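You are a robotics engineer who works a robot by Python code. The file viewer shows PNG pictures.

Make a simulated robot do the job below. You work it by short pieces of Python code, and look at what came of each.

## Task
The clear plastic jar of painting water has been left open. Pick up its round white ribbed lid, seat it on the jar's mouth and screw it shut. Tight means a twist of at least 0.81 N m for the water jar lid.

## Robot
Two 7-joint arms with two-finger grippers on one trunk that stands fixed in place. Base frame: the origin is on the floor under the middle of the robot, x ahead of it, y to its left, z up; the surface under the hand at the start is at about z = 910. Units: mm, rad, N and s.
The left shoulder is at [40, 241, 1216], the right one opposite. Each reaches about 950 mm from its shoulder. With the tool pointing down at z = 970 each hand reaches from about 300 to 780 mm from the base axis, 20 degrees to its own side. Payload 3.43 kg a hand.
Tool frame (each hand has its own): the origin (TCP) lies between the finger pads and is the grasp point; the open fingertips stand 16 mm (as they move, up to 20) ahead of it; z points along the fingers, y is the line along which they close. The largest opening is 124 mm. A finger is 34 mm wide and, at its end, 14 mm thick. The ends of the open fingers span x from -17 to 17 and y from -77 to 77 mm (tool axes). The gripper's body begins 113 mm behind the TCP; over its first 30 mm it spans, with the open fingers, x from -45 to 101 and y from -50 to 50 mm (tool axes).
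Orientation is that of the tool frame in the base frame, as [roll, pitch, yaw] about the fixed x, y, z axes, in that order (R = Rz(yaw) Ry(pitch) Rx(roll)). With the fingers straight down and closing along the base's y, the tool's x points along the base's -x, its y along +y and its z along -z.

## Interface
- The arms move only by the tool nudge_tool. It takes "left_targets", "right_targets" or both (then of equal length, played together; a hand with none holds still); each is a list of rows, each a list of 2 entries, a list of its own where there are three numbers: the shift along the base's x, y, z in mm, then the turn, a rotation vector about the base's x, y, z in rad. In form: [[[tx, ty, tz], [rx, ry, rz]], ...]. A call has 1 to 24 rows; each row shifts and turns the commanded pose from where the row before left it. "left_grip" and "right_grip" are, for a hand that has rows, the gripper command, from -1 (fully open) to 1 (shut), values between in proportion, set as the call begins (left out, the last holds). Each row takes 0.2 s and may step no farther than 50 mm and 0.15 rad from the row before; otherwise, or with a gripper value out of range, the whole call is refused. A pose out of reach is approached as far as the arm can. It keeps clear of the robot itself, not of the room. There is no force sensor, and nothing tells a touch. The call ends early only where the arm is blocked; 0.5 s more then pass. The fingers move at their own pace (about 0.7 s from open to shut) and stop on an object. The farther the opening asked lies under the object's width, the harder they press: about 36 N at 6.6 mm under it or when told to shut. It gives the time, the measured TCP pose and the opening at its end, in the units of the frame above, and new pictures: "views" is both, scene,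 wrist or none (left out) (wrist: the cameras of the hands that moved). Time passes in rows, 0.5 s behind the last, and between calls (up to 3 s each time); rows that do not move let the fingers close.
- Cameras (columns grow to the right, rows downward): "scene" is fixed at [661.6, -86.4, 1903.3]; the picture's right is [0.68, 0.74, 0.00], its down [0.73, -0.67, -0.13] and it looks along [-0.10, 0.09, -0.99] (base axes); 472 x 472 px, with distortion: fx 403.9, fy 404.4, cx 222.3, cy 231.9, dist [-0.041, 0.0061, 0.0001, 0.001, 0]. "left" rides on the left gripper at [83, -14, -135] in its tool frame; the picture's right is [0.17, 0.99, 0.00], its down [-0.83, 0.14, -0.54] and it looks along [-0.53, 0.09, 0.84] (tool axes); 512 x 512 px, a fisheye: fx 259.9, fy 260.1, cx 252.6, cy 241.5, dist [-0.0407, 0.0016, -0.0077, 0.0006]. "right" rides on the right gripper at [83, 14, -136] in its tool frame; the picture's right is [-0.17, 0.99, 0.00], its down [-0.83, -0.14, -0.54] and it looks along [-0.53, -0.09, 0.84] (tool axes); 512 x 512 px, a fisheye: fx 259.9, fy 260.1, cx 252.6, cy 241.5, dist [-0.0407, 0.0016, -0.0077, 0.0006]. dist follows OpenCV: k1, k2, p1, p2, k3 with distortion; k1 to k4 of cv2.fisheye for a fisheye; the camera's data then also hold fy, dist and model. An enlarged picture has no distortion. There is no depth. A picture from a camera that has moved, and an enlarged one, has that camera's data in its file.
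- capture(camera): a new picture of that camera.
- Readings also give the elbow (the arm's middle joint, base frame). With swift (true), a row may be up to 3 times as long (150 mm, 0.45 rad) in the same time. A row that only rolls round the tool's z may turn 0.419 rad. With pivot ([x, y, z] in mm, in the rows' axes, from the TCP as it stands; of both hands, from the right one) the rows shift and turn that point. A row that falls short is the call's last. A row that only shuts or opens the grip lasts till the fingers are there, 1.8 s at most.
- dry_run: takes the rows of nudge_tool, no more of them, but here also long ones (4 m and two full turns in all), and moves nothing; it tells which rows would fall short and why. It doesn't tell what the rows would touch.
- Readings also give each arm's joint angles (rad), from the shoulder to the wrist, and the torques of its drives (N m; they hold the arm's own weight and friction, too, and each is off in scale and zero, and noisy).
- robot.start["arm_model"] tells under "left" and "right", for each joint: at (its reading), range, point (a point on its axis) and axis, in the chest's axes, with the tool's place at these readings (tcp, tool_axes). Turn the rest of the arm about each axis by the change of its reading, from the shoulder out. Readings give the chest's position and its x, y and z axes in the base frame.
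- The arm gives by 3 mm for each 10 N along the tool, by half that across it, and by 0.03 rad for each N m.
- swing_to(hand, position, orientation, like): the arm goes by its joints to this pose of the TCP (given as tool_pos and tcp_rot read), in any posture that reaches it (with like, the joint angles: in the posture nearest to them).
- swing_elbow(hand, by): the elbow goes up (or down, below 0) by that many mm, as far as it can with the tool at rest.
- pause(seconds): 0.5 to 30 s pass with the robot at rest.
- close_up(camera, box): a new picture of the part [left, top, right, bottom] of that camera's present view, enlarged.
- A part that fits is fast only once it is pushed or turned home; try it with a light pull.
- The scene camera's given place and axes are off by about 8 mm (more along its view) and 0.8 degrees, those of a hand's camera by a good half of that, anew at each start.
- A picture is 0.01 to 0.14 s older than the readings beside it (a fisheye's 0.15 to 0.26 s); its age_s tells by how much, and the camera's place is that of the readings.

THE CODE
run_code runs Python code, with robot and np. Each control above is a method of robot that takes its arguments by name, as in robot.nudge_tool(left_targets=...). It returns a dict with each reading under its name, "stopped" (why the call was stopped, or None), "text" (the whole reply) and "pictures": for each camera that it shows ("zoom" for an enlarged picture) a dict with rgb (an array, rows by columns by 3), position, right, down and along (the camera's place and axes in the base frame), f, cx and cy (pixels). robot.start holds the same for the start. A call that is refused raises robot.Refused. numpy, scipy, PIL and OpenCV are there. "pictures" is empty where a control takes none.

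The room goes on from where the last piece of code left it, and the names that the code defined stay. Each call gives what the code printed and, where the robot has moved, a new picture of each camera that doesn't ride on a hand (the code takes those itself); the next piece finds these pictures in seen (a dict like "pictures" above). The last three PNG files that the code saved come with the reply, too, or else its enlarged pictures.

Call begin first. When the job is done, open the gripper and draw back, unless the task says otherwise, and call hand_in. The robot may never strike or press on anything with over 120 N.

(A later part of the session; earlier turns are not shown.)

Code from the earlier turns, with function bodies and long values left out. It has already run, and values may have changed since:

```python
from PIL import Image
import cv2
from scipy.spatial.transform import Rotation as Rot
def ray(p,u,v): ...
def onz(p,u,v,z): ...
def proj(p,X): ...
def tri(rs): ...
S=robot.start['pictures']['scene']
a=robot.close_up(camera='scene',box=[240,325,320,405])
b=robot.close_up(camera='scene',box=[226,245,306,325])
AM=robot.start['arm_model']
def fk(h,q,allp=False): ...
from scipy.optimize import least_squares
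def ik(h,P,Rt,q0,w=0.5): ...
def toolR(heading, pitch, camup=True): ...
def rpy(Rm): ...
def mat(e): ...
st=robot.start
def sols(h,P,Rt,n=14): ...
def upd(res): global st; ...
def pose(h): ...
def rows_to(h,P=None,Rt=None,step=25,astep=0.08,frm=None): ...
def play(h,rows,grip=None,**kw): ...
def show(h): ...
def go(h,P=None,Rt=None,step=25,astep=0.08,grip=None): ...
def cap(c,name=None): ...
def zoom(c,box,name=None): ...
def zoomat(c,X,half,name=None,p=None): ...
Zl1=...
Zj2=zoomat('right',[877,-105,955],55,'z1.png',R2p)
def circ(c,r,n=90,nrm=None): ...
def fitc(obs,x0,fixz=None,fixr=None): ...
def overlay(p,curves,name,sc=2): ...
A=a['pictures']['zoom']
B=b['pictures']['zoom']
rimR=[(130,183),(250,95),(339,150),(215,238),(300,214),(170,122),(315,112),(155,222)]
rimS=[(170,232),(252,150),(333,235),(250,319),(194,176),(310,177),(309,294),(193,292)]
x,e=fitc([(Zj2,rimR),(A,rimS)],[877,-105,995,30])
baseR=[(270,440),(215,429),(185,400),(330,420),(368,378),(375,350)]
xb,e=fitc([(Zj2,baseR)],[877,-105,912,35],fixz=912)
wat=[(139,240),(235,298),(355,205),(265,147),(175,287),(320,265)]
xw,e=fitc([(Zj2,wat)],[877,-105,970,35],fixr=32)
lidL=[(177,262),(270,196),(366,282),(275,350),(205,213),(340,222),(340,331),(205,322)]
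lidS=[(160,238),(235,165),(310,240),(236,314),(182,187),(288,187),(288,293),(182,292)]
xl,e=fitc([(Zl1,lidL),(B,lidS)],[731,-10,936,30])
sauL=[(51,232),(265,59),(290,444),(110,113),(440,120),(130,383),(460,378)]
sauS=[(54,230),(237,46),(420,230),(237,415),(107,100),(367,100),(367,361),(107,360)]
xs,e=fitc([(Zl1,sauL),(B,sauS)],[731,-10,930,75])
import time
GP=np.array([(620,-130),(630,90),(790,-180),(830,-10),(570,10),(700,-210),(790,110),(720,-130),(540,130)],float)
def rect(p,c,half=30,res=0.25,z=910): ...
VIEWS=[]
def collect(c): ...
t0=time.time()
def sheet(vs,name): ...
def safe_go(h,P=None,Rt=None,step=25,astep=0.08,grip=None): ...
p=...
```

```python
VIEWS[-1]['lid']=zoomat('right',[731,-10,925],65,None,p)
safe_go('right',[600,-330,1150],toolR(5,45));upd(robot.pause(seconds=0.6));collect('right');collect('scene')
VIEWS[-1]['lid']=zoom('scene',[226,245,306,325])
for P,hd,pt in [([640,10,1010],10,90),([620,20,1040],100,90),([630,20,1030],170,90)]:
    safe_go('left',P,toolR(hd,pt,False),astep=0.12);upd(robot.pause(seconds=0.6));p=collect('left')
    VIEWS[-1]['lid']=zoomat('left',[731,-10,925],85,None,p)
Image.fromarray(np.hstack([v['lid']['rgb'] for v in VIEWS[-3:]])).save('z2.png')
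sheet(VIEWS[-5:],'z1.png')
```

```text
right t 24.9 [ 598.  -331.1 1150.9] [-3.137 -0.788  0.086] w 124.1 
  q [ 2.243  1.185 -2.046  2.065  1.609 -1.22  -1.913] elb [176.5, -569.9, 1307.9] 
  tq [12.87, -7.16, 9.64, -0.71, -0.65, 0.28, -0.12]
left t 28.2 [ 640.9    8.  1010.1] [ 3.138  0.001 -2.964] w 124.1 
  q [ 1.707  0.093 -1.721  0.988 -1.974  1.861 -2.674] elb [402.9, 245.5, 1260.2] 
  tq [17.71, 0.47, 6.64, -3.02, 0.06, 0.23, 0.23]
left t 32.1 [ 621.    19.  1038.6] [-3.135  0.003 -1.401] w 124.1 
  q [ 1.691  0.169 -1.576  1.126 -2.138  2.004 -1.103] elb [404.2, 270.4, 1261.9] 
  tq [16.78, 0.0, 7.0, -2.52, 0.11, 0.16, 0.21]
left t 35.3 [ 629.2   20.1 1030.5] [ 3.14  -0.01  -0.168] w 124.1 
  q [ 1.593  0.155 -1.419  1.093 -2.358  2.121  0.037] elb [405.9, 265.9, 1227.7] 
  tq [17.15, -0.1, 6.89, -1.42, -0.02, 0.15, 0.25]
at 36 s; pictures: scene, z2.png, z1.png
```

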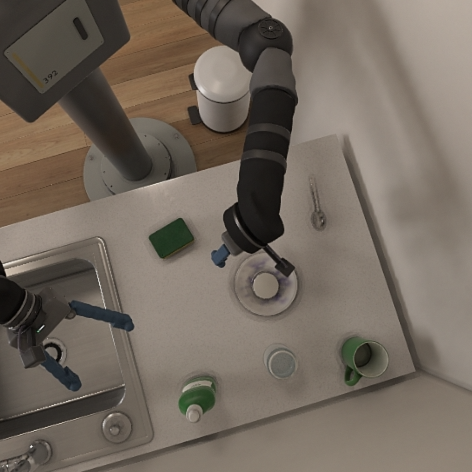

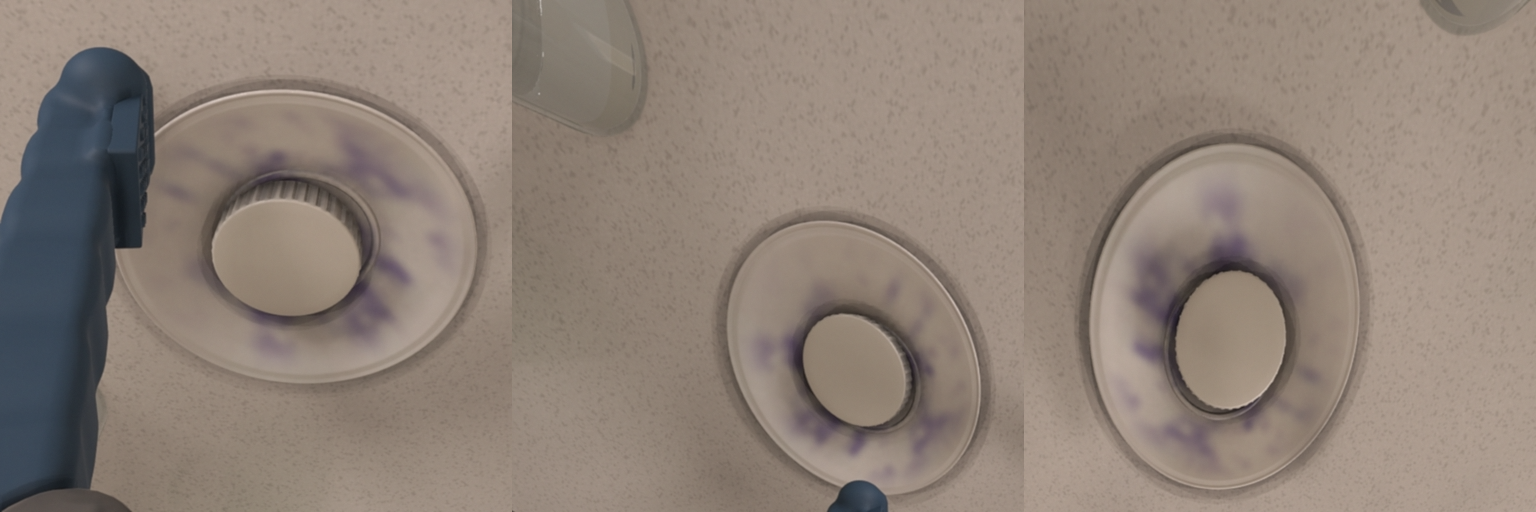

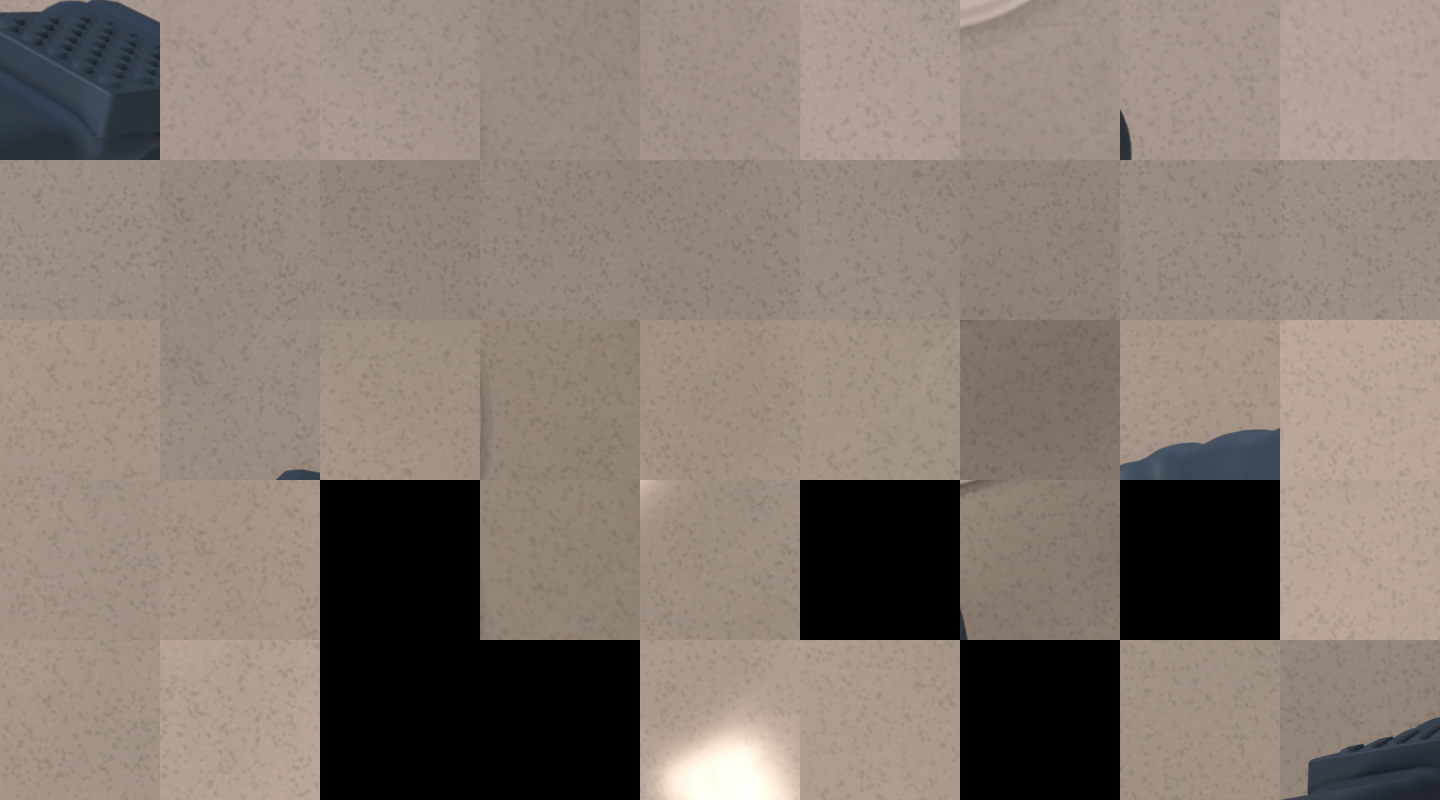

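```python
safe_go('left',[670,20,1020],toolR(-20,50,True));upd(robot.pause(seconds=0.6));p=collect('left')
VIEWS[-1]['lid']=zoomat('left',[731,-10,925],85,'z2.png',p)
Zj3=zoomat('left',[877,-105,960],60,'z1.png',p)
def hp(im):
    g=cv2.cvtColor(im,cv2.COLOR_RGB2GRAY).astype(np.float32)
    g=np.log(g+5);return np.clip(cv2.GaussianBlur(g,(0,0),2)-cv2.GaussianBlur(g,(0,0),10),-.05,.05)
REF=VIEWS[7];assert REF['cam']=='scene'
def match():
    M=[]
    for i in range(len(GP)):
        ref=hp(rect(REF['z'][i],GP[i],half=18))
        for k,v in enumerate(VIEWS):
            if i not in v['z'] or v['cam']=='scene': continue
            im=hp(rect(v['z'][i],GP[i],half=36))
            c=cv2.matchTemplate(im,ref,cv2.TM_CCOEFF_NORMED);_,mx,_,(ux,uy)=cv2.minMaxLoc(c)
            d=(np.array([ux,uy])-(c.shape[0]-1)/2)*.25
            if mx>0.5: M.append((k,i,proj(v['z'][i],np.r_[GP[i]+d,910])[0],mx,d))
    return M
M=match()
for k in range(len(VIEWS)): print(k,VIEWS[k]['cam'],[(m[1],round(m[3],2),m[4].tolist()) for m in M if m[0]==k])
```

```text
left t 38.1 [ 668.9   19.1 1019.5] [ 3.141 -0.693 -0.347] w 124.1 
  q [ 1.41   0.45  -1.381  1.693 -2.677  1.501  0.485] elb [379.7, 372.4, 1166.6] 
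  tq [15.02, 0.1, 8.53, -0.54, -0.36, -0.53, 0.29]
0 right [(0, 0.93, [4.25, 3.5]), (2, 0.95, [2.5, 1.75]), (5, 0.94, [2.5, 3.0]), (6, 0.76, [6.25, 0.0]), (7, 0.95, [3.5, 2.25])]
1 left [(1, 0.96, [10.75, 3.5]), (4, 0.96, [9.75, 4.0]), (7, 0.82, [10.5, 0.5]), (8, 0.96, [10.75, 4.25])]
2 scene []
3 right [(0, 0.95, [3.5, 5.25]), (1, 0.96, [6.25, 5.75]), (3, 0.95, [6.25, 2.75]), (6, 0.95, [7.0, 4.25]), (7, 0.95, [4.0, 4.0]), (8, 0.96, [6.75, 6.75])]
4 right [(0, 0.95, [3.25, 4.25]), (1, 0.96, [6.0, 4.25]), (2, 0.94, [3.25, 2.0]), (3, 0.95, [5.75, 1.75]), (4, 0.95, [5.0, 4.75]), (6, 0.94, [6.75, 2.75])]
5 right [(0, 0.96, [5.25, 5.0]), (1, 0.97, [8.0, 5.5]), (2, 0.95, [5.75, 3.0]), (3, 0.95, [8.25, 3.0]), (5, 0.95, [4.75, 3.75]), (6, 0.95, [8.75, 4.0]), (7, 0.95, [5.75, 4.0])]
6 right [(1, 0.94, [8.0, 1.75]), (2, 0.95, [4.5, 0.5]), (3, 0.94, [7.0, -0.5]), (4, 0.94, [6.75, 2.75]), (5, 0.96, [3.75, 1.5]), (6, 0.91, [8.0, -0.25]), (7, 0.96, [5.0, 1.25]), (8, 0.92, [8.5, 2.5])]
7 scene []
8 left [(0, 0.95, [5.0, 4.75]), (1, 0.89, [6.5, 1.0]), (2, 0.95, [4.25, 2.25]), (3, 0.95, [4.5, 1.0]), (4, 0.89, [6.75, 3.25]), (5, 0.94, [4.0, 3.75]), (6, 0.93, [4.5, -0.5]), (8, 0.85, [8.75, 0.25])]
9 left [(0, 0.89, [5.75, 7.75]), (1, 0.95, [7.5, 4.75]), (3, 0.92, [5.25, 3.5]), (4, 0.92, [7.75, 5.75]), (6, 0.95, [7.0, 4.0]), (8, 0.94, [9.25, 5.0])]
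10 left [(0, 0.9, [3.5, 8.75]), (1, 0.96, [5.0, 5.0]), (4, 0.55, [5.0, 6.5]), (5, 0.84, [1.25, 10.75]), (7, 0.88, [1.75, 8.0])]
11 left [(1, 0.96, [7.75, 3.5]), (2, 0.86, [3.25, 8.5]), (3, 0.91, [3.5, 4.0]), (4, 0.94, [8.0, 4.75]), (5, 0.87, [5.25, 9.25]), (6, 0.94, [5.75, 2.5]), (7, 0.91, [5.25, 7.0])]
at 39 s; pictures: scene, z2.png, z1.png
```

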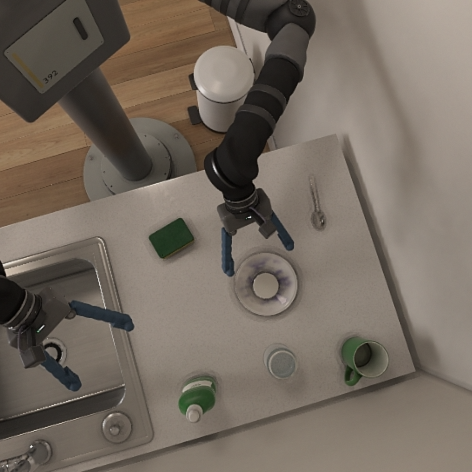

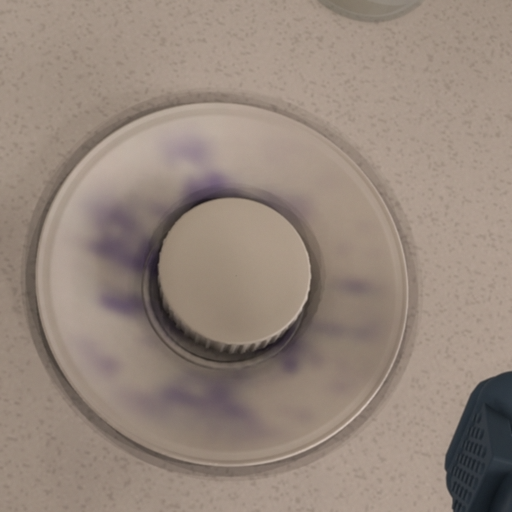

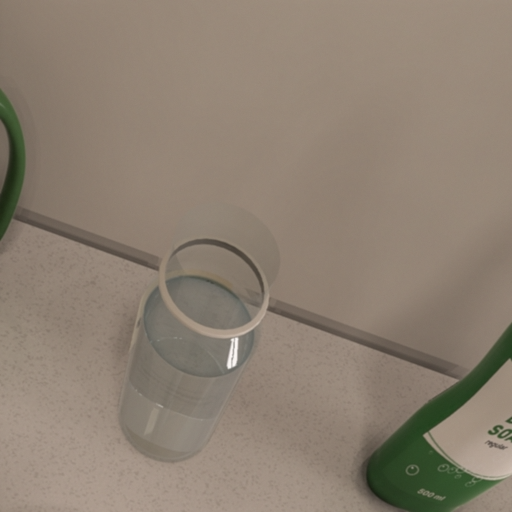

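```python
def axes(p): return np.stack([p['right'],p['down'],p['along']],1).astype(float)
print([np.abs(axes(v['full'])-axes(list(v['z'].values())[0])).max() for v in VIEWS])
def corr(p,c6):
    Rc=axes(p);U,_,Vt=np.linalg.svd(Rc);Rc=U@Vt;q=dict(p);q['position']=np.array(p['position'])+Rc@c6[:3]
    Rn=Rc@Rot.from_rotvec(c6[3:]).as_matrix();q['right'],q['down'],q['along']=Rn.T;return q
idx={'left':0,'right':6,'scene':12}
refuv=[proj(REF['z'][i],np.r_[GP[i],910])[0] for i in range(len(GP))]
nv=len(VIEWS)
def resid(x):
    zc=x[18];G=x[19:19+2*len(GP)].reshape(-1,2);E=x[19+2*len(GP):].reshape(nv,6);o=[]
    for k,i,uv,mx,d in M:
        v=VIEWS[k];j=idx[v['cam']];p=corr(v['z'][i],x[j:j+6]+E[k])
        o+=list((onz(p,*uv,zc)[:2]-G[i])/0.2)
    for i in range(len(GP)):
        o+=list((onz(corr(REF['z'][i],x[12:18]),*refuv[i],zc)[:2]-G[i])/0.2)
    o+=list(x[:18]/np.array([3,3,3,.006,.006,.006]*2+[6,6,10,.01,.01,.01]))+[(zc-910)/5]
    o+=list((E/np.array([.3,.3,.3,.0015,.0015,.0015])).ravel())
    return np.array(o)
x0=np.r_[np.zeros(18),910,GP.ravel(),np.zeros(6*nv)]
s=least_squares(resid,x0,x_scale='jac')
print(s.x[:18].reshape(3,6),s.x[18],np.std(s.fun[:2*len(M)])*.2)
print(s.x[19+2*len(GP):].reshape(nv,6)*[1,1,1,1000,1000,1000])
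cov=np.linalg.inv(s.jac.T@s.jac);print(np.sqrt(np.diag(cov))[:19])
CAL={k:s.x[j:j+6] for k,j in idx.items()};ZC=s.x[18];EV=s.x[19+2*len(GP):].reshape(nv,6)
```

```text
[np.float64(0.0), np.float64(0.0), np.float64(0.0), np.float64(0.0), np.float64(0.0), np.float64(0.0), np.float64(0.0), np.float64(0.0), np.float64(0.0), np.float64(0.0), np.float64(0.0), np.float64(0.0)]
[[-1.665  1.833 -3.899  0.006  0.011  0.007]
 [ 1.728 -1.509 -0.182 -0.004 -0.002 -0.001]
 [ 4.468  1.418 -4.083  0.     0.003  0.011]] 908.6961975083826 0.08401451095583208
[[-0.314 -0.233 -0.526  1.356 -1.985  0.258]
 [ 0.149 -0.135  0.202  0.239  2.191  1.935]
 [-0.    -0.    -0.    -0.     0.    -0.   ]
 [ 0.174 -0.04   0.392 -0.192  2.244 -0.155]
 [-0.018  0.033 -0.029  0.027 -0.493  0.825]
 [ 0.25   0.137  0.198 -1.585  1.818  0.537]
 [-0.074  0.088 -0.036  0.144 -1.693 -1.517]
 [-0.     0.     0.    -0.     0.    -0.   ]
 [-0.133  0.294  0.001 -1.204 -0.828 -0.216]
 [-0.065 -0.018 -0.152  0.526 -0.241 -0.027]
 [ 0.083 -0.33  -0.012  1.93   0.284 -0.704]
 [-0.051  0.208 -0.079 -1.116 -0.749 -0.532]]
[0.286 0.388 0.581 0.001 0.001 0.001 0.448 0.439 0.647 0.001 0.001 0.001 3.863 3.48  1.333 0.003 0.004 0.002 0.668]
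at 39 s; pictures: none, as the robot has not moved
```

```python
from scipy.ndimage import map_coordinates
def edges(p,c,r,band=3.,sign=0,angs=None,nrm=None,thr=1.0):
    g=cv2.GaussianBlur(cv2.cvtColor(p['rgb'],cv2.COLOR_RGB2GRAY).astype(np.float32),(0,0),0.8);out=[]
    angs=np.arange(0,360,8) if angs is None else angs
    rr=np.linspace(r-band,r+band,61)
    for a_ in np.radians(angs):
        uv=proj(p,np.array(c)+np.outer(rr,[np.cos(a_),np.sin(a_),0]))
        if uv.min()<2 or uv.max()>g.shape[0]-3: continue
        pr=map_coordinates(g,[uv[:,1],uv[:,0]],order=1);d=np.gradient(pr)
        d=np.abs(d) if sign==0 else sign*d;k=d.argmax()
        if 2<k<58: out.append(tuple(uv[k]))
    return out
def fitr(obs,x0,fixz=None,fixr=None):
    rs=[ray(p,u,v) for p,pts in obs for u,v in pts];O=np.array([a for a,b in rs]);D=np.array([b for a,b in rs])
    def f(x):
        z=x[2] if fixz is None else fixz;r=x[3] if fixr is None else fixr
        X=O+D*((z-O[:,2])/D[:,2])[:,None]
        return np.r_[np.hypot(X[:,0]-x[0],X[:,1]-x[1])-r,1e-4*(x[2]-x0[2]),1e-4*(x[3]-x0[3])]
    s=least_squares(f,np.array(x0,float),loss='cauchy',f_scale=.3);x=s.x.copy()
    if fixz is not None:x[2]=fixz
    if fixr is not None:x[3]=fixr
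    return x,np.median(np.abs(s.fun)).round(2)
LV=[corr(v['lid'],CAL[v['cam']]+EV[k]) for k,v in enumerate(VIEWS) if 'lid' in v]
xl,e=fitc([(corr(Zl1,CAL['left']),lidL),(corr(B,CAL['scene']),lidS)],[731,-10,936,30]);print(xl,e)
xs,e=fitc([(corr(Zl1,CAL['left']),sauL),(corr(B,CAL['scene']),sauS)],[731,-10,936,75]);print(xs,e)
for it in range(2):
    xl,e=fitr([(p,edges(p,xl[:3],xl[3],2,-1)) for p in LV],xl);print('lid',xl,e)
    xs,e=fitr([(p,edges(p,xs[:3],xs[3],2,-1)) for p in LV],xs);print('saucer',xs,e)
Zj2c=corr(Zj2,CAL['right']+EV[0]);Zj3c=corr(Zj3,CAL['left']+EV[11]);Ac=corr(A,CAL['scene'])
xj,e=fitc([(Zj2c,rimR),(Ac,rimS)],[877,-105,995,30]);print(xj,e)
xj,e=fitr([(p,edges(p,xj[:3],xj[3],1.5,-1)) for p in (Zj2c,Zj3c,Ac)],xj);print('bead',xj,e)
overlay(Zj2c,[circ(xj[:3],xj[3]),circ([xj[0],xj[1],ZC+3],34),circ([xj[0],xj[1],xj[2]+13],27)],'z1.png')
overlay(LV[2],[circ(xl[:3],xl[3]),circ(xs[:3],xs[3]),circ(xl[:3]-[0,0,15],xl[3]),circ([xs[0],xs[1],917],36)],'z2.png')
```

```text
[737.234  -6.453 931.723  30.394] 0.23
[734.836  -2.947 930.577  74.482] 0.7
lid [737.306  -6.344 928.986  30.607] 0.13
saucer [734.649  -2.644 928.703  74.82 ] 0.18
lid [737.323  -6.337 928.913  30.619] 0.14
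saucer [734.622  -2.642 928.694  74.826] 0.17
[ 882.531 -103.95   995.041   30.641] 0.32
bead [ 881.904 -103.851  995.946   30.683] 0.16
at 39 s; pictures: z1.png, z2.png
```

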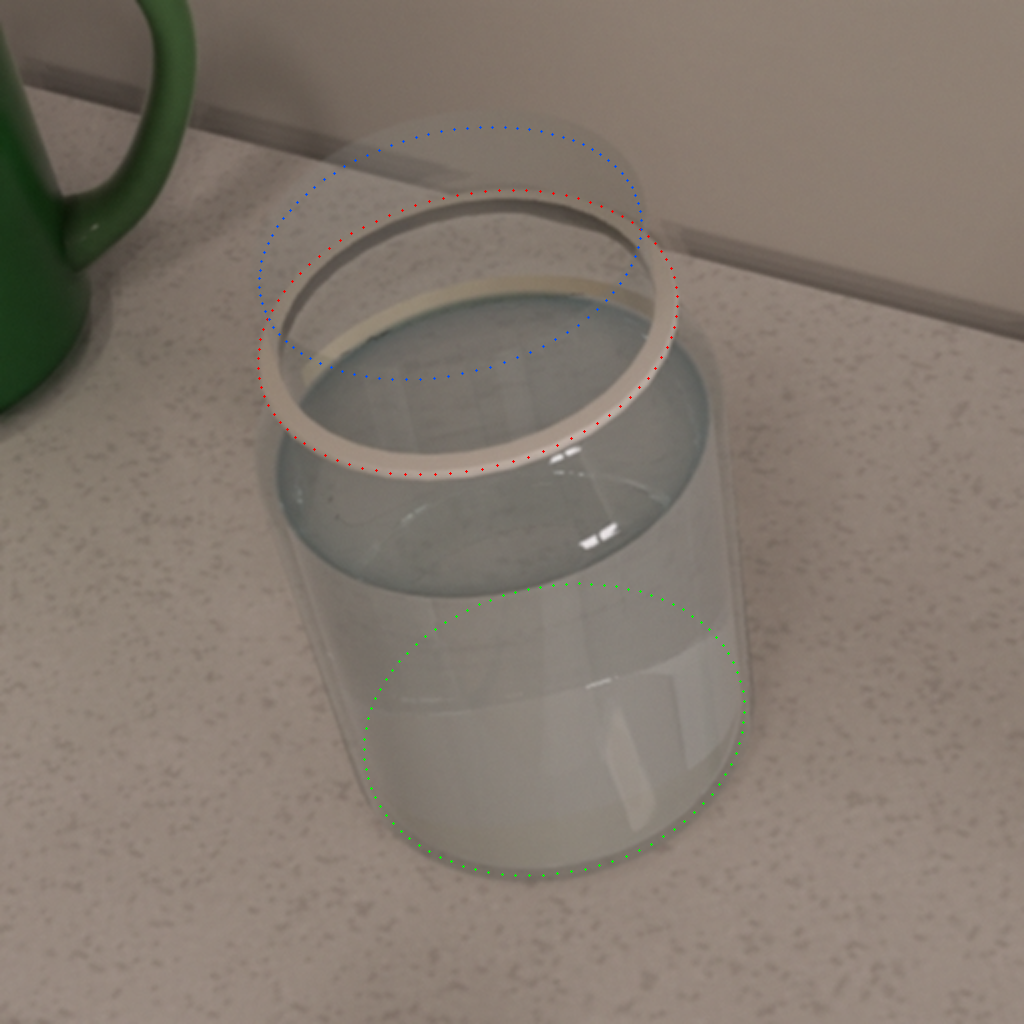

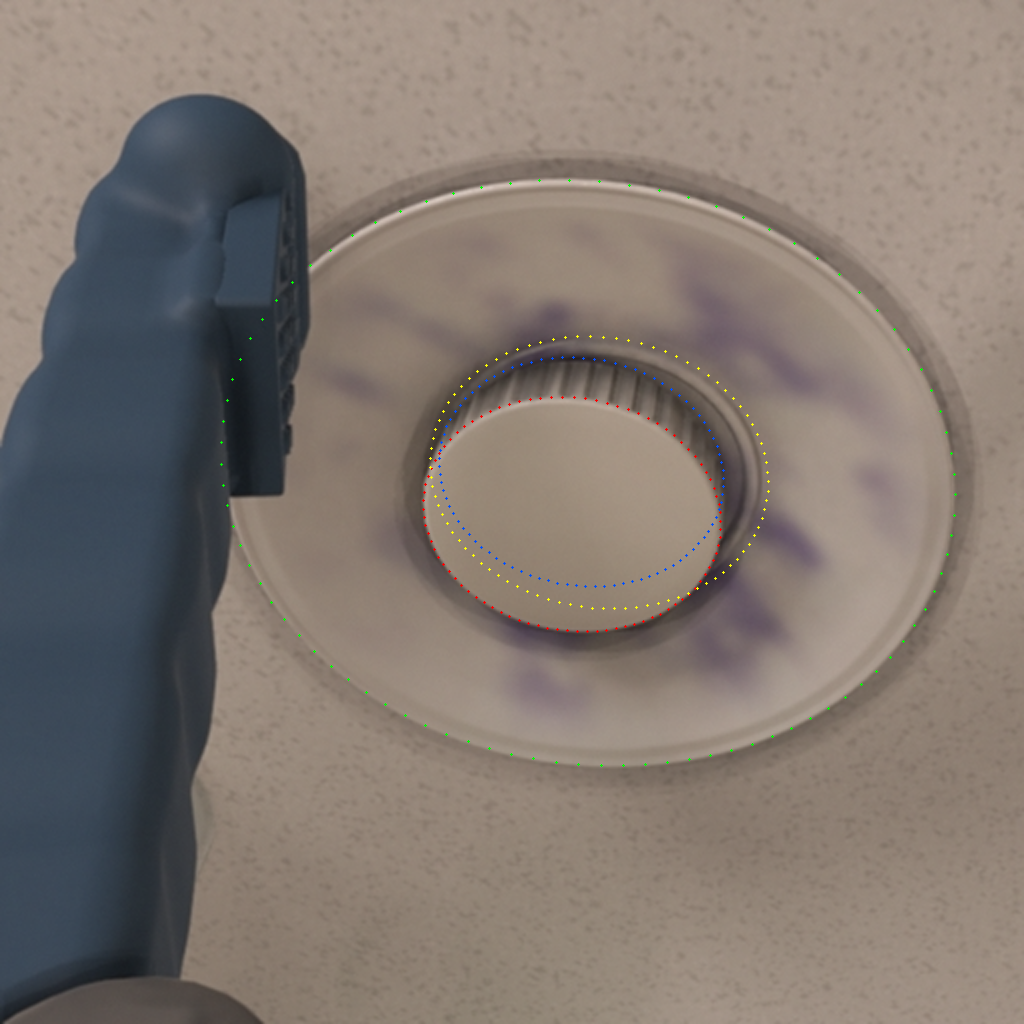

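```python
def gw(w): return 1-2*w/124.1
def capc(c,name=None): return corr(cap(c,name),CAL[c])
def zc(c,X,half,name=None):
    p=capc(c);u,v=proj(p,X)[0];n=p['rgb'].shape[0]
    u=min(max(u,half),n-half);v=min(max(v,half),n-half)
    return corr(zoom(c,[u-half,v-half,u+half,v+half],name),CAL[c])
safe_go('left',[690,10,1010],toolR(-20,70,True),grip=gw(62))
safe_go('right',[620,-200,1060],toolR(70,10))
upd(robot.pause(seconds=0.6))
P,Rm=pose('left')
cap('right','r.png')
Zf=zc('right',P+[0,0,20],65)
def tl(P,Rm,pts): return P+np.array(pts,float)@Rm.T
def box(P,Rm,y):
    s=np.linspace(0,1,18)[:,None]
    c=np.array([[-17,y,0],[17,y,0],[17,y,20],[-17,y,20],[-17,y,0]],float)
    return tl(P,Rm,np.vstack([c[i]*(1-s)+c[i+1]*s for i in range(4)]))
overlay(Zf,[box(P,Rm,31),box(P,Rm,-31)],'z1.png')
Zg=zc('left',P,110)
overlay(Zg,[box(P,Rm,31),box(P,Rm,-31)],'z2.png')
```

```text
left t 40.2 [ 691.2   10.  1010.2] [ 3.139 -0.345 -0.35 ] w 61.8 
  q [ 1.531  0.237 -1.426  1.227 -2.365  1.682  0.126] elb [404.3, 295.4, 1203.0] 
  tq [17.66, -0.65, 7.25, -0.88, -0.02, -0.24, 0.17]
STOPPED stopped in row 9 (right hand): the arm was blocked; the commanded pose is now the measured one
right t 45.6 [ 609.2 -274.5 1114. ] [-2.968 -1.057  0.444] w 124.1 
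  q [ 0.557  0.637  0.04   2.009  1.662 -1.717 -2.688] elb [223.4, -460.3, 986.7] 
  tq [14.64, 8.58, 5.49, 5.19, 0.24, 0.87, -0.12]
at 46 s; pictures: scene, r.png, z1.png, z2.png
```

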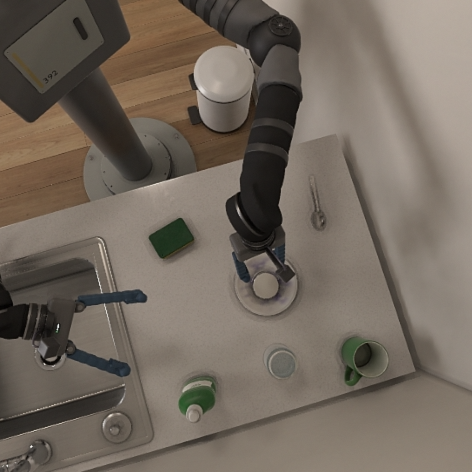

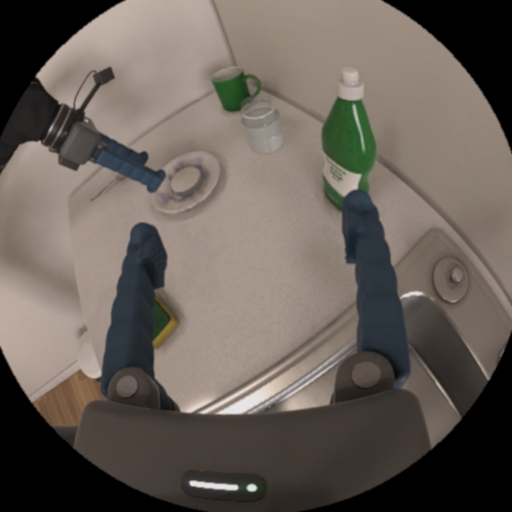

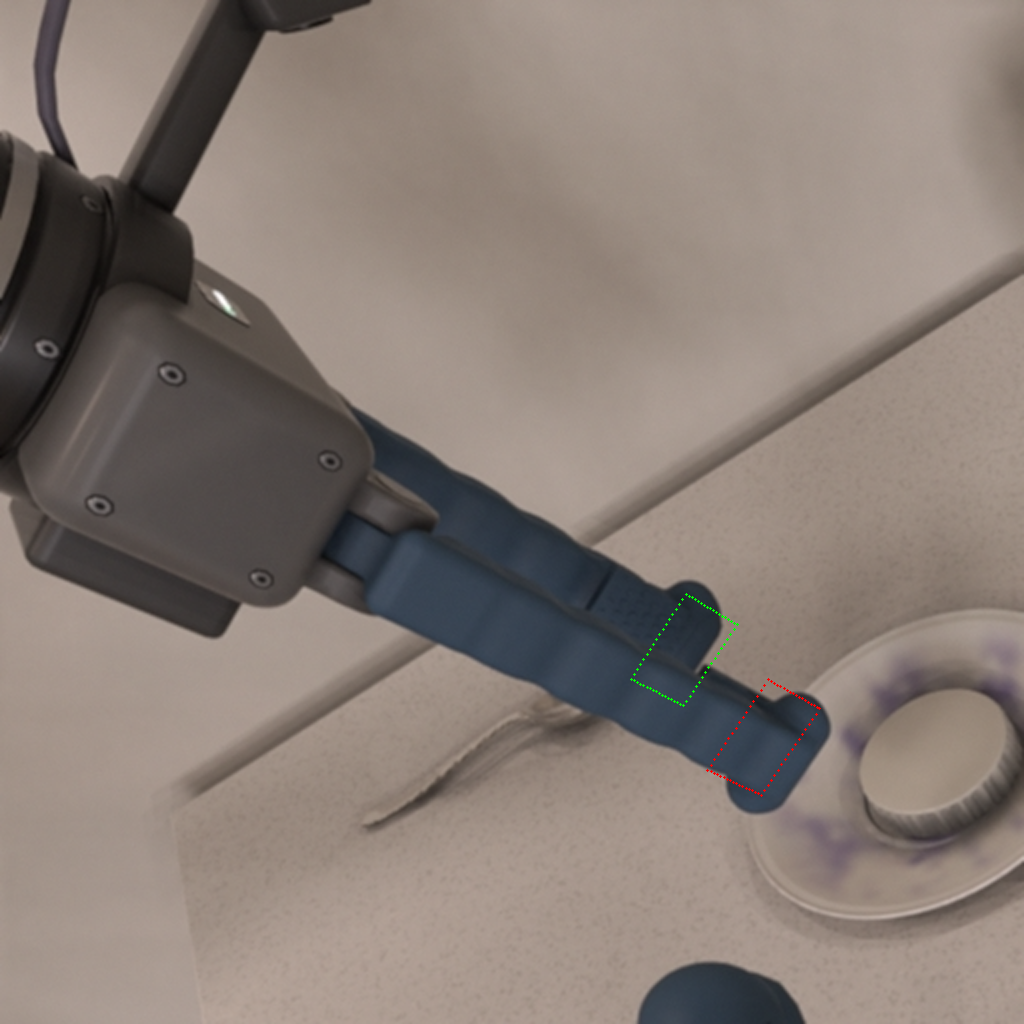

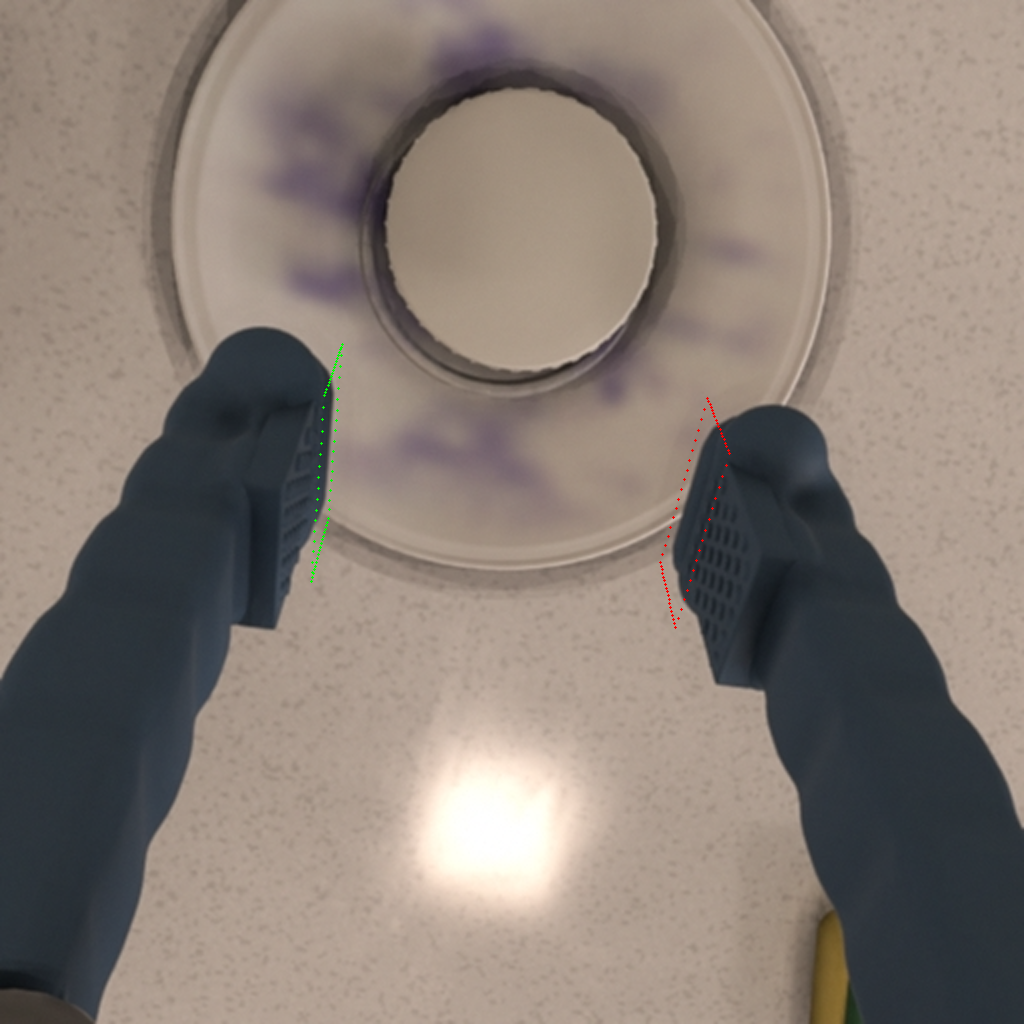

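```python
print(st['text'])
upd(robot.swing_elbow(hand='right',by=220));show('right')
Sn=cap('scene')
d=cv2.absdiff(Sn['rgb'],S['rgb'])
Image.fromarray(np.hstack([Sn['rgb'],np.clip(d.astype(int)*4,0,255).astype(np.uint8)])).save('z1.png')
```

```text
t: 46.2
left_tool_pos: [691.4, 10.1, 1010.5]
left_tcp_rot: [3.14, -0.35, -0.35]
left_grip_width: 61.8
left_joint angles: [1.531, 0.237, -1.426, 1.229, -2.368, 1.681, 0.127]
left_joint torques: [18.0, -0.35, 7.56, -0.74, -0.05, -0.36, 0.24]
left_elbow: [401.2, 297.4, 1204.3]
right_tool_pos: [609.2, -274.7, 1113.9]
right_tcp_rot: [-2.968, -1.057, 0.442]
right_grip_width: 124.1
right_joint angles: [0.557, 0.637, 0.04, 2.007, 1.662, -1.717, -2.69]
right_joint torques: [14.94, 7.84, 5.16, 5.41, 0.16, 0.8, -0.08]
right_elbow: [223.4, -460.3, 986.7]
chest position: [0.6, 0.6, 1214.4]
chest axes: [[1.0, 0.0, 0.0], [0.0, 1.0, 0.0], [0.0, 0.0, 1.0]]
right t 48.5 [ 609.2 -274.5 1114. ] [-2.967 -1.057  0.442] w 124.1 
  q [ 1.346  1.314 -1.265  2.009  1.67  -0.709 -2.784] elb [161.9, -588.7, 1201.0] 
  tq [13.55, 3.34, 9.93, 1.13, 0.01, 0.84, -0.1]
at 49 s; pictures: scene, z1.png
```

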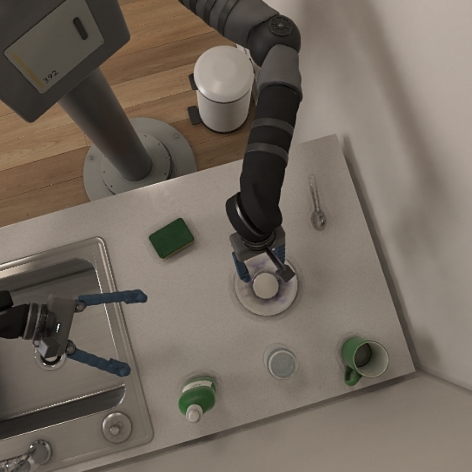

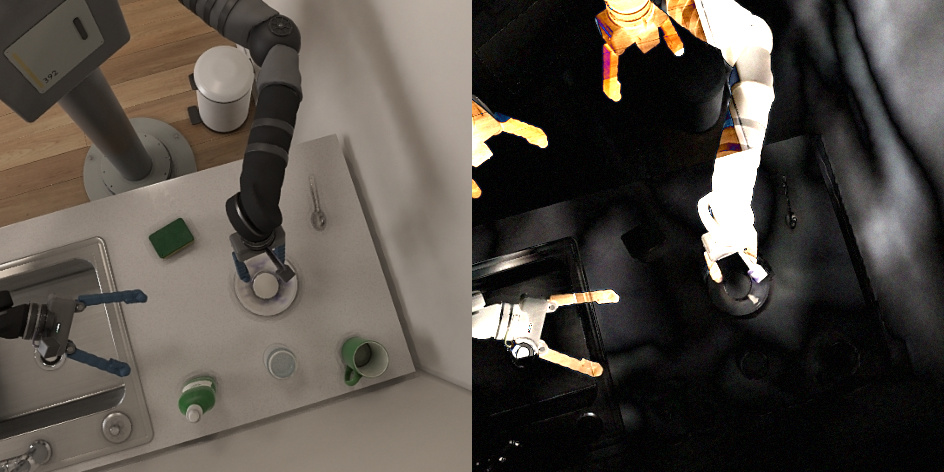

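```python
def wallgap(e): return (555-0.45*(e[0]-345)-e[1])*0.91
def elbow_ok():
    el=st['left_elbow'];er=st['right_elbow']
    return er[2]>1070 and el[2]>1070 and wallgap(el)>95
def cplay(h,rows,n=3,grip=None,**kw):
    for i in range(0,len(rows),n):
        res=play(h,rows[i:i+n],grip,**kw)
        if res['stopped'] or not elbow_ok():
            show('left');show('right');raise Exception('halt')
def cgo(h,P=None,Rt=None,step=20,astep=0.06,n=3,grip=None,quiet=False):
    rows=rows_to(h,P,Rt,step,astep)
    t=robot.dry_run(**{h+'_targets':rows if len(rows)<=24 else rows_to(h,P,Rt,50,0.2)})['text']
    if 'every row is in reach' not in t: raise Exception(t)
    cplay(h,rows,n,grip)
    if not quiet: show(h)
cgo('left',[640,160,1130],toolR(-15,75,True))
q=np.array(st['right_joint angles'])
for P,Rt in [([610,-275,1114],toolR(10,25)),([680,-150,1080],toolR(0,20)),([780,-104,985],toolR(0,20)),([882,-104,955],toolR(0,20)),([730,-30,1005],toolR(0,20)),([590,40,955],toolR(0,20))]:
    q,e=ik('right',np.array(P,float),Rt,q);pts=fk('right',q,True)[2];print(P,q,round(e,2),pts[3].round(),pts[4].round(),pts[5].round())
```

```text
left t 52.4 [ 638.5  160.3 1129.5] [-3.139 -0.262 -0.262] w 61.8 
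  q [ 1.766  0.571 -1.45   1.464 -2.229  1.958 -0.005] elb [361.0, 414.1, 1282.6] 
  tq [16.17, -1.51, 8.07, -2.1, -0.08, -0.11, 0.21]
[610, -275, 1114] [ 1.199  1.219 -1.135  2.253  0.922 -1.166 -1.768] 0.0 [ 188. -575. 1171.] [ 271. -502. 1185.] [ 391. -314. 1218.]
[680, -150, 1080] [ 1.136  0.687 -1.193  2.032  0.643 -1.623 -1.412] 0.0 [ 319. -450. 1098.] [ 381. -360. 1113.] [ 450. -150. 1164.]
[780, -104, 985] [ 1.128  0.455 -1.329  1.535  0.366 -1.261 -1.445] 0.0 [ 353. -374. 1074.] [ 433. -298. 1064.] [ 550. -104. 1069.]
[882, -104, 955] [ 1.217  0.234 -1.403  0.949  0.27  -0.837 -1.553] 0.0 [ 383. -295. 1093.] [ 482. -250. 1069.] [ 652. -104. 1039.]
[730, -30, 1005] [ 1.067  0.327 -1.26   1.651  0.4   -1.54  -1.399] 0.0 [ 357. -330. 1051.] [ 421. -239. 1053.] [ 500.  -30. 1089.]
[590, 40, 955] [ 0.791  0.193 -1.288  1.894  0.266 -1.931 -1.247] 0.0 [ 306. -281.  964.] [ 340. -176.  974.] [ 360.   40. 1039.]
at 52 s; pictures: scene
```

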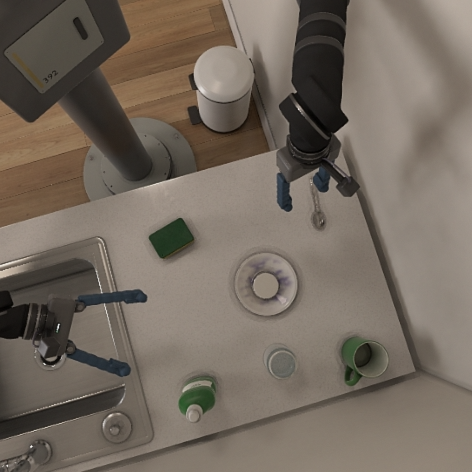

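```python
def ike(h,P,Rt,q0,ez):
    rg=np.array(AM[h]['range']);q0=np.array(q0,float)
    def f(q):
        p,r,pts,_=fk(h,q,True);return np.r_[p-P,300*Rot.from_matrix(r@Rt.T).as_rotvec(),0.1*(pts[3][2]-ez),0.05*(q-q0)]
    s=least_squares(f,np.clip(q0,rg[:,0]+.06,rg[:,1]-.06),bounds=(rg[:,0]+.05,rg[:,1]-.05))
    return s.x,np.linalg.norm(s.fun[:6])
q=np.array(st['right_joint angles'])
for P,Rt,ez in [([680,-150,1080],toolR(0,20),1230),([780,-104,985],toolR(0,20),1180),([882,-104,955],toolR(0,20),1160),([730,-30,1005],toolR(0,20),1180),([590,40,955],toolR(0,20),1140),([590,40,955],toolR(15,20),1140)]:
    q,e=ike('right',np.array(P,float),Rt,q,ez);pts=fk('right',q,True)[2];print(P,q,round(e,2),pts[3].round(),pts[4].round(),pts[5].round())
cgo('right',[620,-250,1114],toolR(10,25),n=2)
upd(robot.swing_elbow(hand='right',by=1260-st['right_elbow'][2]));show('right')
cgo('right',[690,-130,1070],toolR(0,20),n=2)
```

```text
[680, -150, 1080] [ 1.649  0.714 -1.813  2.033  0.713 -1.503 -1.029] 0.0 [ 337. -458. 1230.] [ 394. -365. 1208.] [ 450. -150. 1164.]
[780, -104, 985] [ 1.498  0.444 -1.873  1.535  0.496 -1.221 -1.041] 0.0 [ 382. -371. 1180.] [ 455. -296. 1143.] [ 550. -104. 1069.]
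[882, -104, 955] [ 1.452  0.211 -1.938  0.95   0.43  -0.795 -1.176] 0.0 [ 401. -289. 1160.] [ 496. -245. 1124.] [ 652. -104. 1039.]
[730, -30, 1005] [ 1.496  0.339 -1.822  1.651  0.629 -1.5   -0.953] 0.0 [ 394. -334. 1180.] [ 449. -242. 1149.] [ 500.  -30. 1089.]
[590, 40, 955] [ 1.394  0.177 -1.904  1.894  0.798 -2.055 -0.539] 0.0 [ 399. -276. 1140.] [ 407. -172. 1102.] [ 360.   40. 1039.]
[590, 40, 955] [ 1.388  0.347 -1.903  1.997  0.478 -1.65  -0.845] 0.0 [ 387. -338. 1140.] [ 401. -235. 1101.] [ 368.  -20. 1039.]
right t 55.9 [ 619.4 -250.  1112.8] [-3.137 -1.132  0.172] w 124.1 
  q [ 1.326  1.15  -1.279  2.232  0.899 -1.203 -1.684] elb [212.1, -560.0, 1181.6] 
  tq [14.41, 2.08, 9.58, 1.8, -0.77, -0.03, -0.07]
right t 57.3 [ 618.8 -249.1 1114.4] [-3.137 -1.134  0.172] w 124.1 
  q [ 1.878  1.143 -1.922  2.232  0.794 -1.049 -1.475] elb [213.3, -563.6, 1259.6] 
  tq [14.38, -3.59, 9.27, 0.15, -0.77, -0.17, -0.07]
right t 60.9 [ 689.6 -131.7 1068.3] [ 3.135 -1.221  0.005] w 124.1 
  q [ 1.674  0.637 -1.88   1.97   0.705 -1.494 -0.97 ] elb [353.0, -433.1, 1236.6] 
  tq [19.28, 0.23, 9.67, 0.88, -1.11, -0.51, -0.1]
at 61 s; pictures: scene
```

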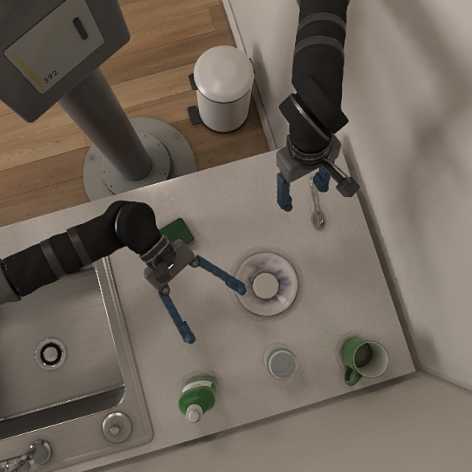

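```python
RJ=toolR(0,20)
cgo('right',[770,-104,1000],RJ,n=2)
cgo('right',[820,-104,972],RJ,n=2)
upd(robot.pause(seconds=.5))
cap('right','r.png')
Zj4=zc('right',[882,-104,965],85)
xj4,e=fitr([(Zj4,edges(Zj4,xj[:3],xj[3],2.5,-1))],xj,fixr=30.7);print(xj4,e)
xj5,e=fitr([(p,edges(p,xj[:3],xj[3],2,-1)) for p in (Zj2c,Zj3c,Ac,Zj4)],xj);print(xj5,e)
overlay(Zj4,[circ(xj[:3],xj[3]),circ([xj[0],xj[1],ZC+3],35),circ([xj[0],xj[1],1011],27)],'z1.png')
```

```text
right t 63.6 [ 770.7 -102.5  999.8] [ 3.135 -1.222  0.007] w 124.1 
  q [ 1.559  0.447 -1.922  1.585  0.545 -1.253 -1.002] elb [383.3, -373.0, 1199.3] 
  tq [22.75, 0.64, 9.42, 0.94, -1.05, -0.49, -0.13]
right t 65.4 [ 820.  -105.2  972.1] [ 3.133 -1.222  0.007] w 124.1 
  q [ 1.508  0.358 -1.939  1.33   0.469 -1.059 -1.056] elb [395.9, -342.6, 1180.7] 
  tq [23.68, -0.1, 8.75, -0.06, -0.88, -0.46, -0.12]
[ 882.094 -102.084  996.009   30.7  ] 0.88
[ 881.916 -103.764  996.06    30.678] 0.29
at 66 s; pictures: scene, r.png, z1.png
```

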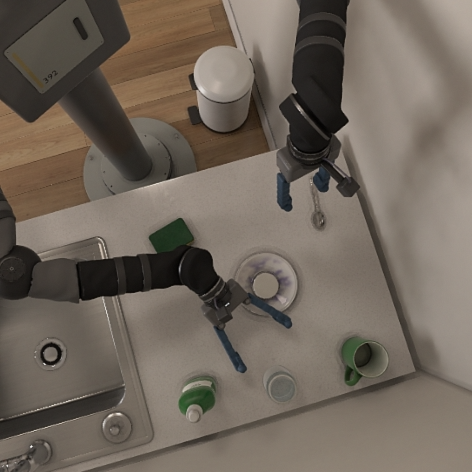

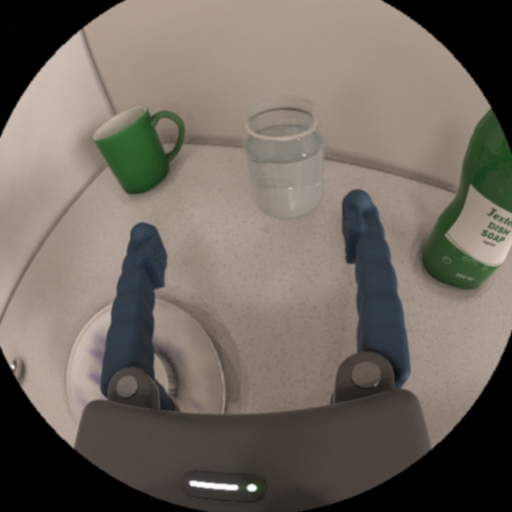

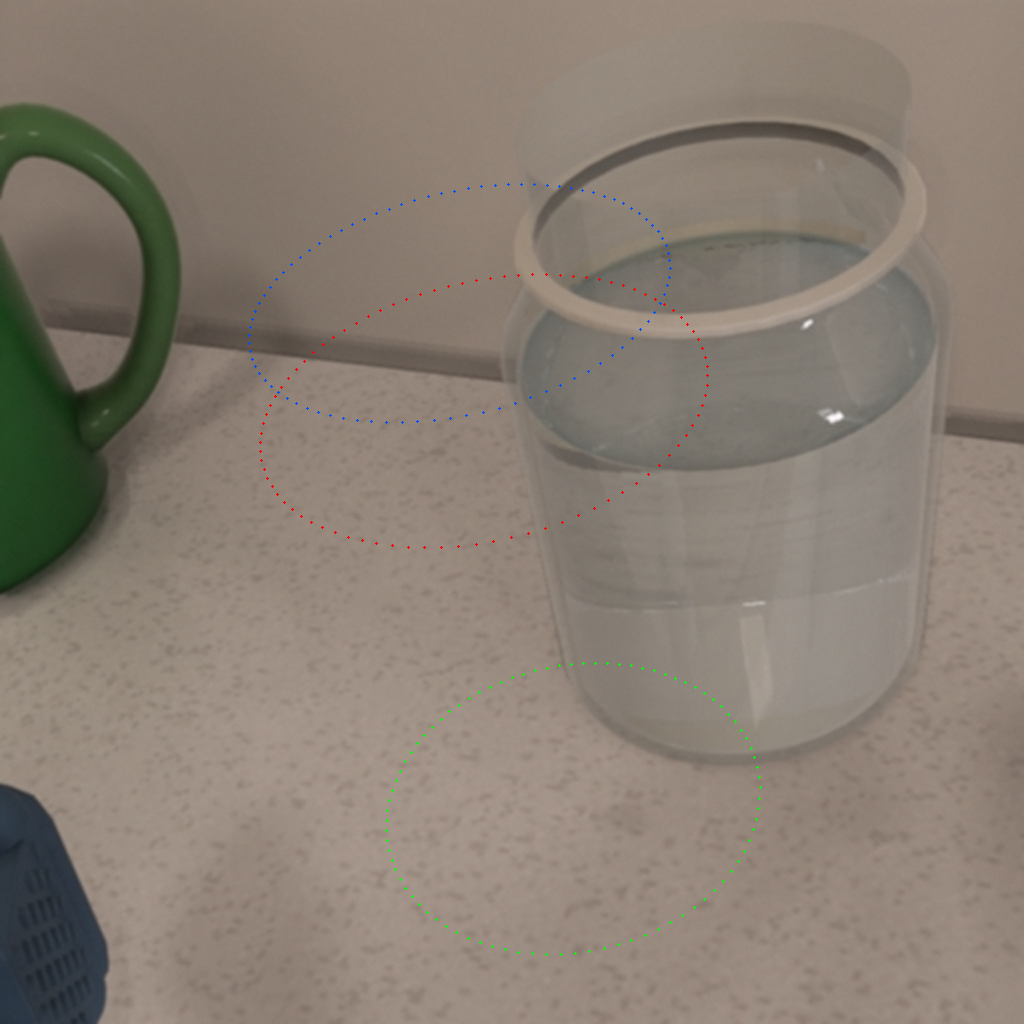

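```python
S1=cap('scene')
upd(robot.pause(seconds=2))
S2=cap('scene')
print(onz(corr(S2,CAL['scene']),282,388,996))
A2=corr(zoom('scene',[240,345,320,425],'z2.png'),CAL['scene'])
Zj5=zc('right',[920,-138,960],70,'z1.png')
Image.fromarray(np.hstack([np.clip(cv2.absdiff(S1['rgb'],S2['rgb']).astype(int)*4,0,255).astype(np.uint8),np.clip(cv2.absdiff(S['rgb'],S2['rgb']).astype(int)*4,0,255).astype(np.uint8)])).save('z3.png')
pts=[(514,250),(760,117),(926,200),(680,337),(570,172),(880,145),(870,283),(560,311)]
xj6,e=fitc([(Zj4,[((u+.5)/2-.5,(v+.5)/2-.5) for u,v in pts])],[920,-138,996,30.7],fixz=995.5);print(xj6,e)
xj6,e=fitr([(p,edges(p,xj6[:3],30.7,3,-1)) for p in (Zj4,Zj5,A2)],xj6);print(xj6,e)
```

```text
[ 916.105 -139.141  996.   ]
[ 918.974 -140.459  995.5     30.853] 0.37
[ 918.104 -140.177  996.38    30.763] 0.31
at 68 s; pictures: scene, z2.png, z1.png, z3.png
```

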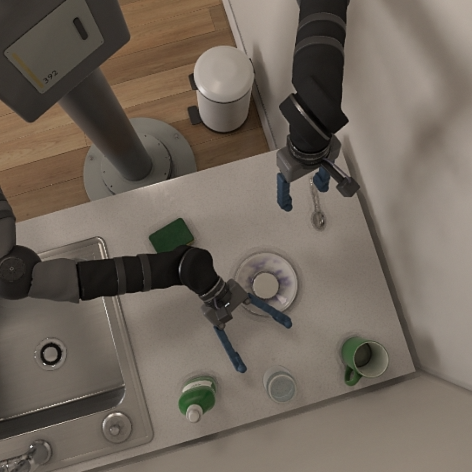

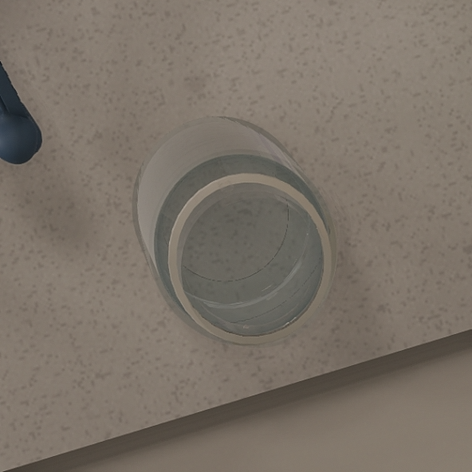

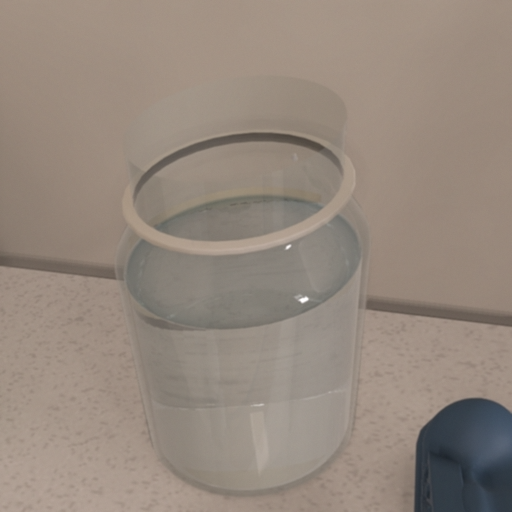

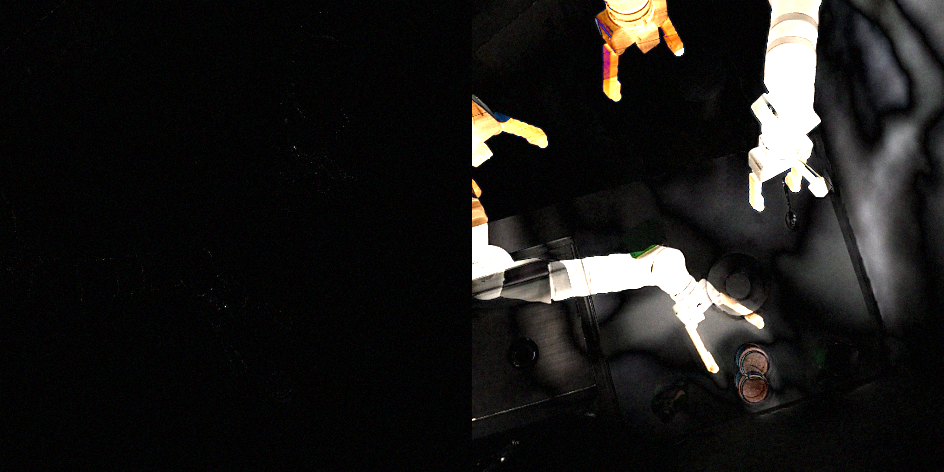

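```python
e1=onz(A2,50,458,ZC);e2=onz(A2,470,328,ZC);print(e1,e2)
n_=np.array([e2[1]-e1[1],-(e2[0]-e1[0])]);n_/=np.linalg.norm(n_);print(n_,(e1[:2]-xj6[:2])@n_)
RJ=toolR(-8,20)
JC=np.array([918.4,-140.2])
for w in (50+14,):
    for sg in (1,-1): print('tip gap',(e1[:2]-(np.r_[JC,956]+RJ@[17,sg*w,20])[:2])@n_)
hd=np.array([np.cos(np.radians(-8)),np.sin(np.radians(-8))])
cgo('right',np.r_[JC-75*hd,968],RJ,n=2,grip=gw(106))
upd(robot.pause(seconds=.5))
cap('right','r.png')
Zj6=zc('right',[918,-140,965],85)
xj7,e=fitr([(Zj6,edges(Zj6,xj6[:3],30.7,2.5,-1))],xj6,fixz=996);print(xj7,e)
overlay(Zj6,[circ(xj6[:3],xj6[3]),circ([*JC,ZC+3],35),circ([*JC,1011],27.5)],'z1.png')
```

```text
[ 943.036 -258.435  908.696] [1023.855  -98.509  908.696]
[ 0.893 -0.451] 75.59001870225252
tip gap 31.385864789108098
tip gap 72.65706762623829
right t 70.0 [ 844.1 -129.7  967.5] [ 3.141 -1.222 -0.14 ] w 106.3 
  q [ 1.478  0.293 -1.913  1.18   0.538 -1.122 -1.045] elb [399.9, -318.9, 1171.5] 
  tq [24.3, -0.38, 8.31, -0.27, -0.83, -0.59, -0.07]
[ 920.375 -139.472  996.      31.049] 0.29
at 70 s; pictures: scene, r.png, z1.png
```

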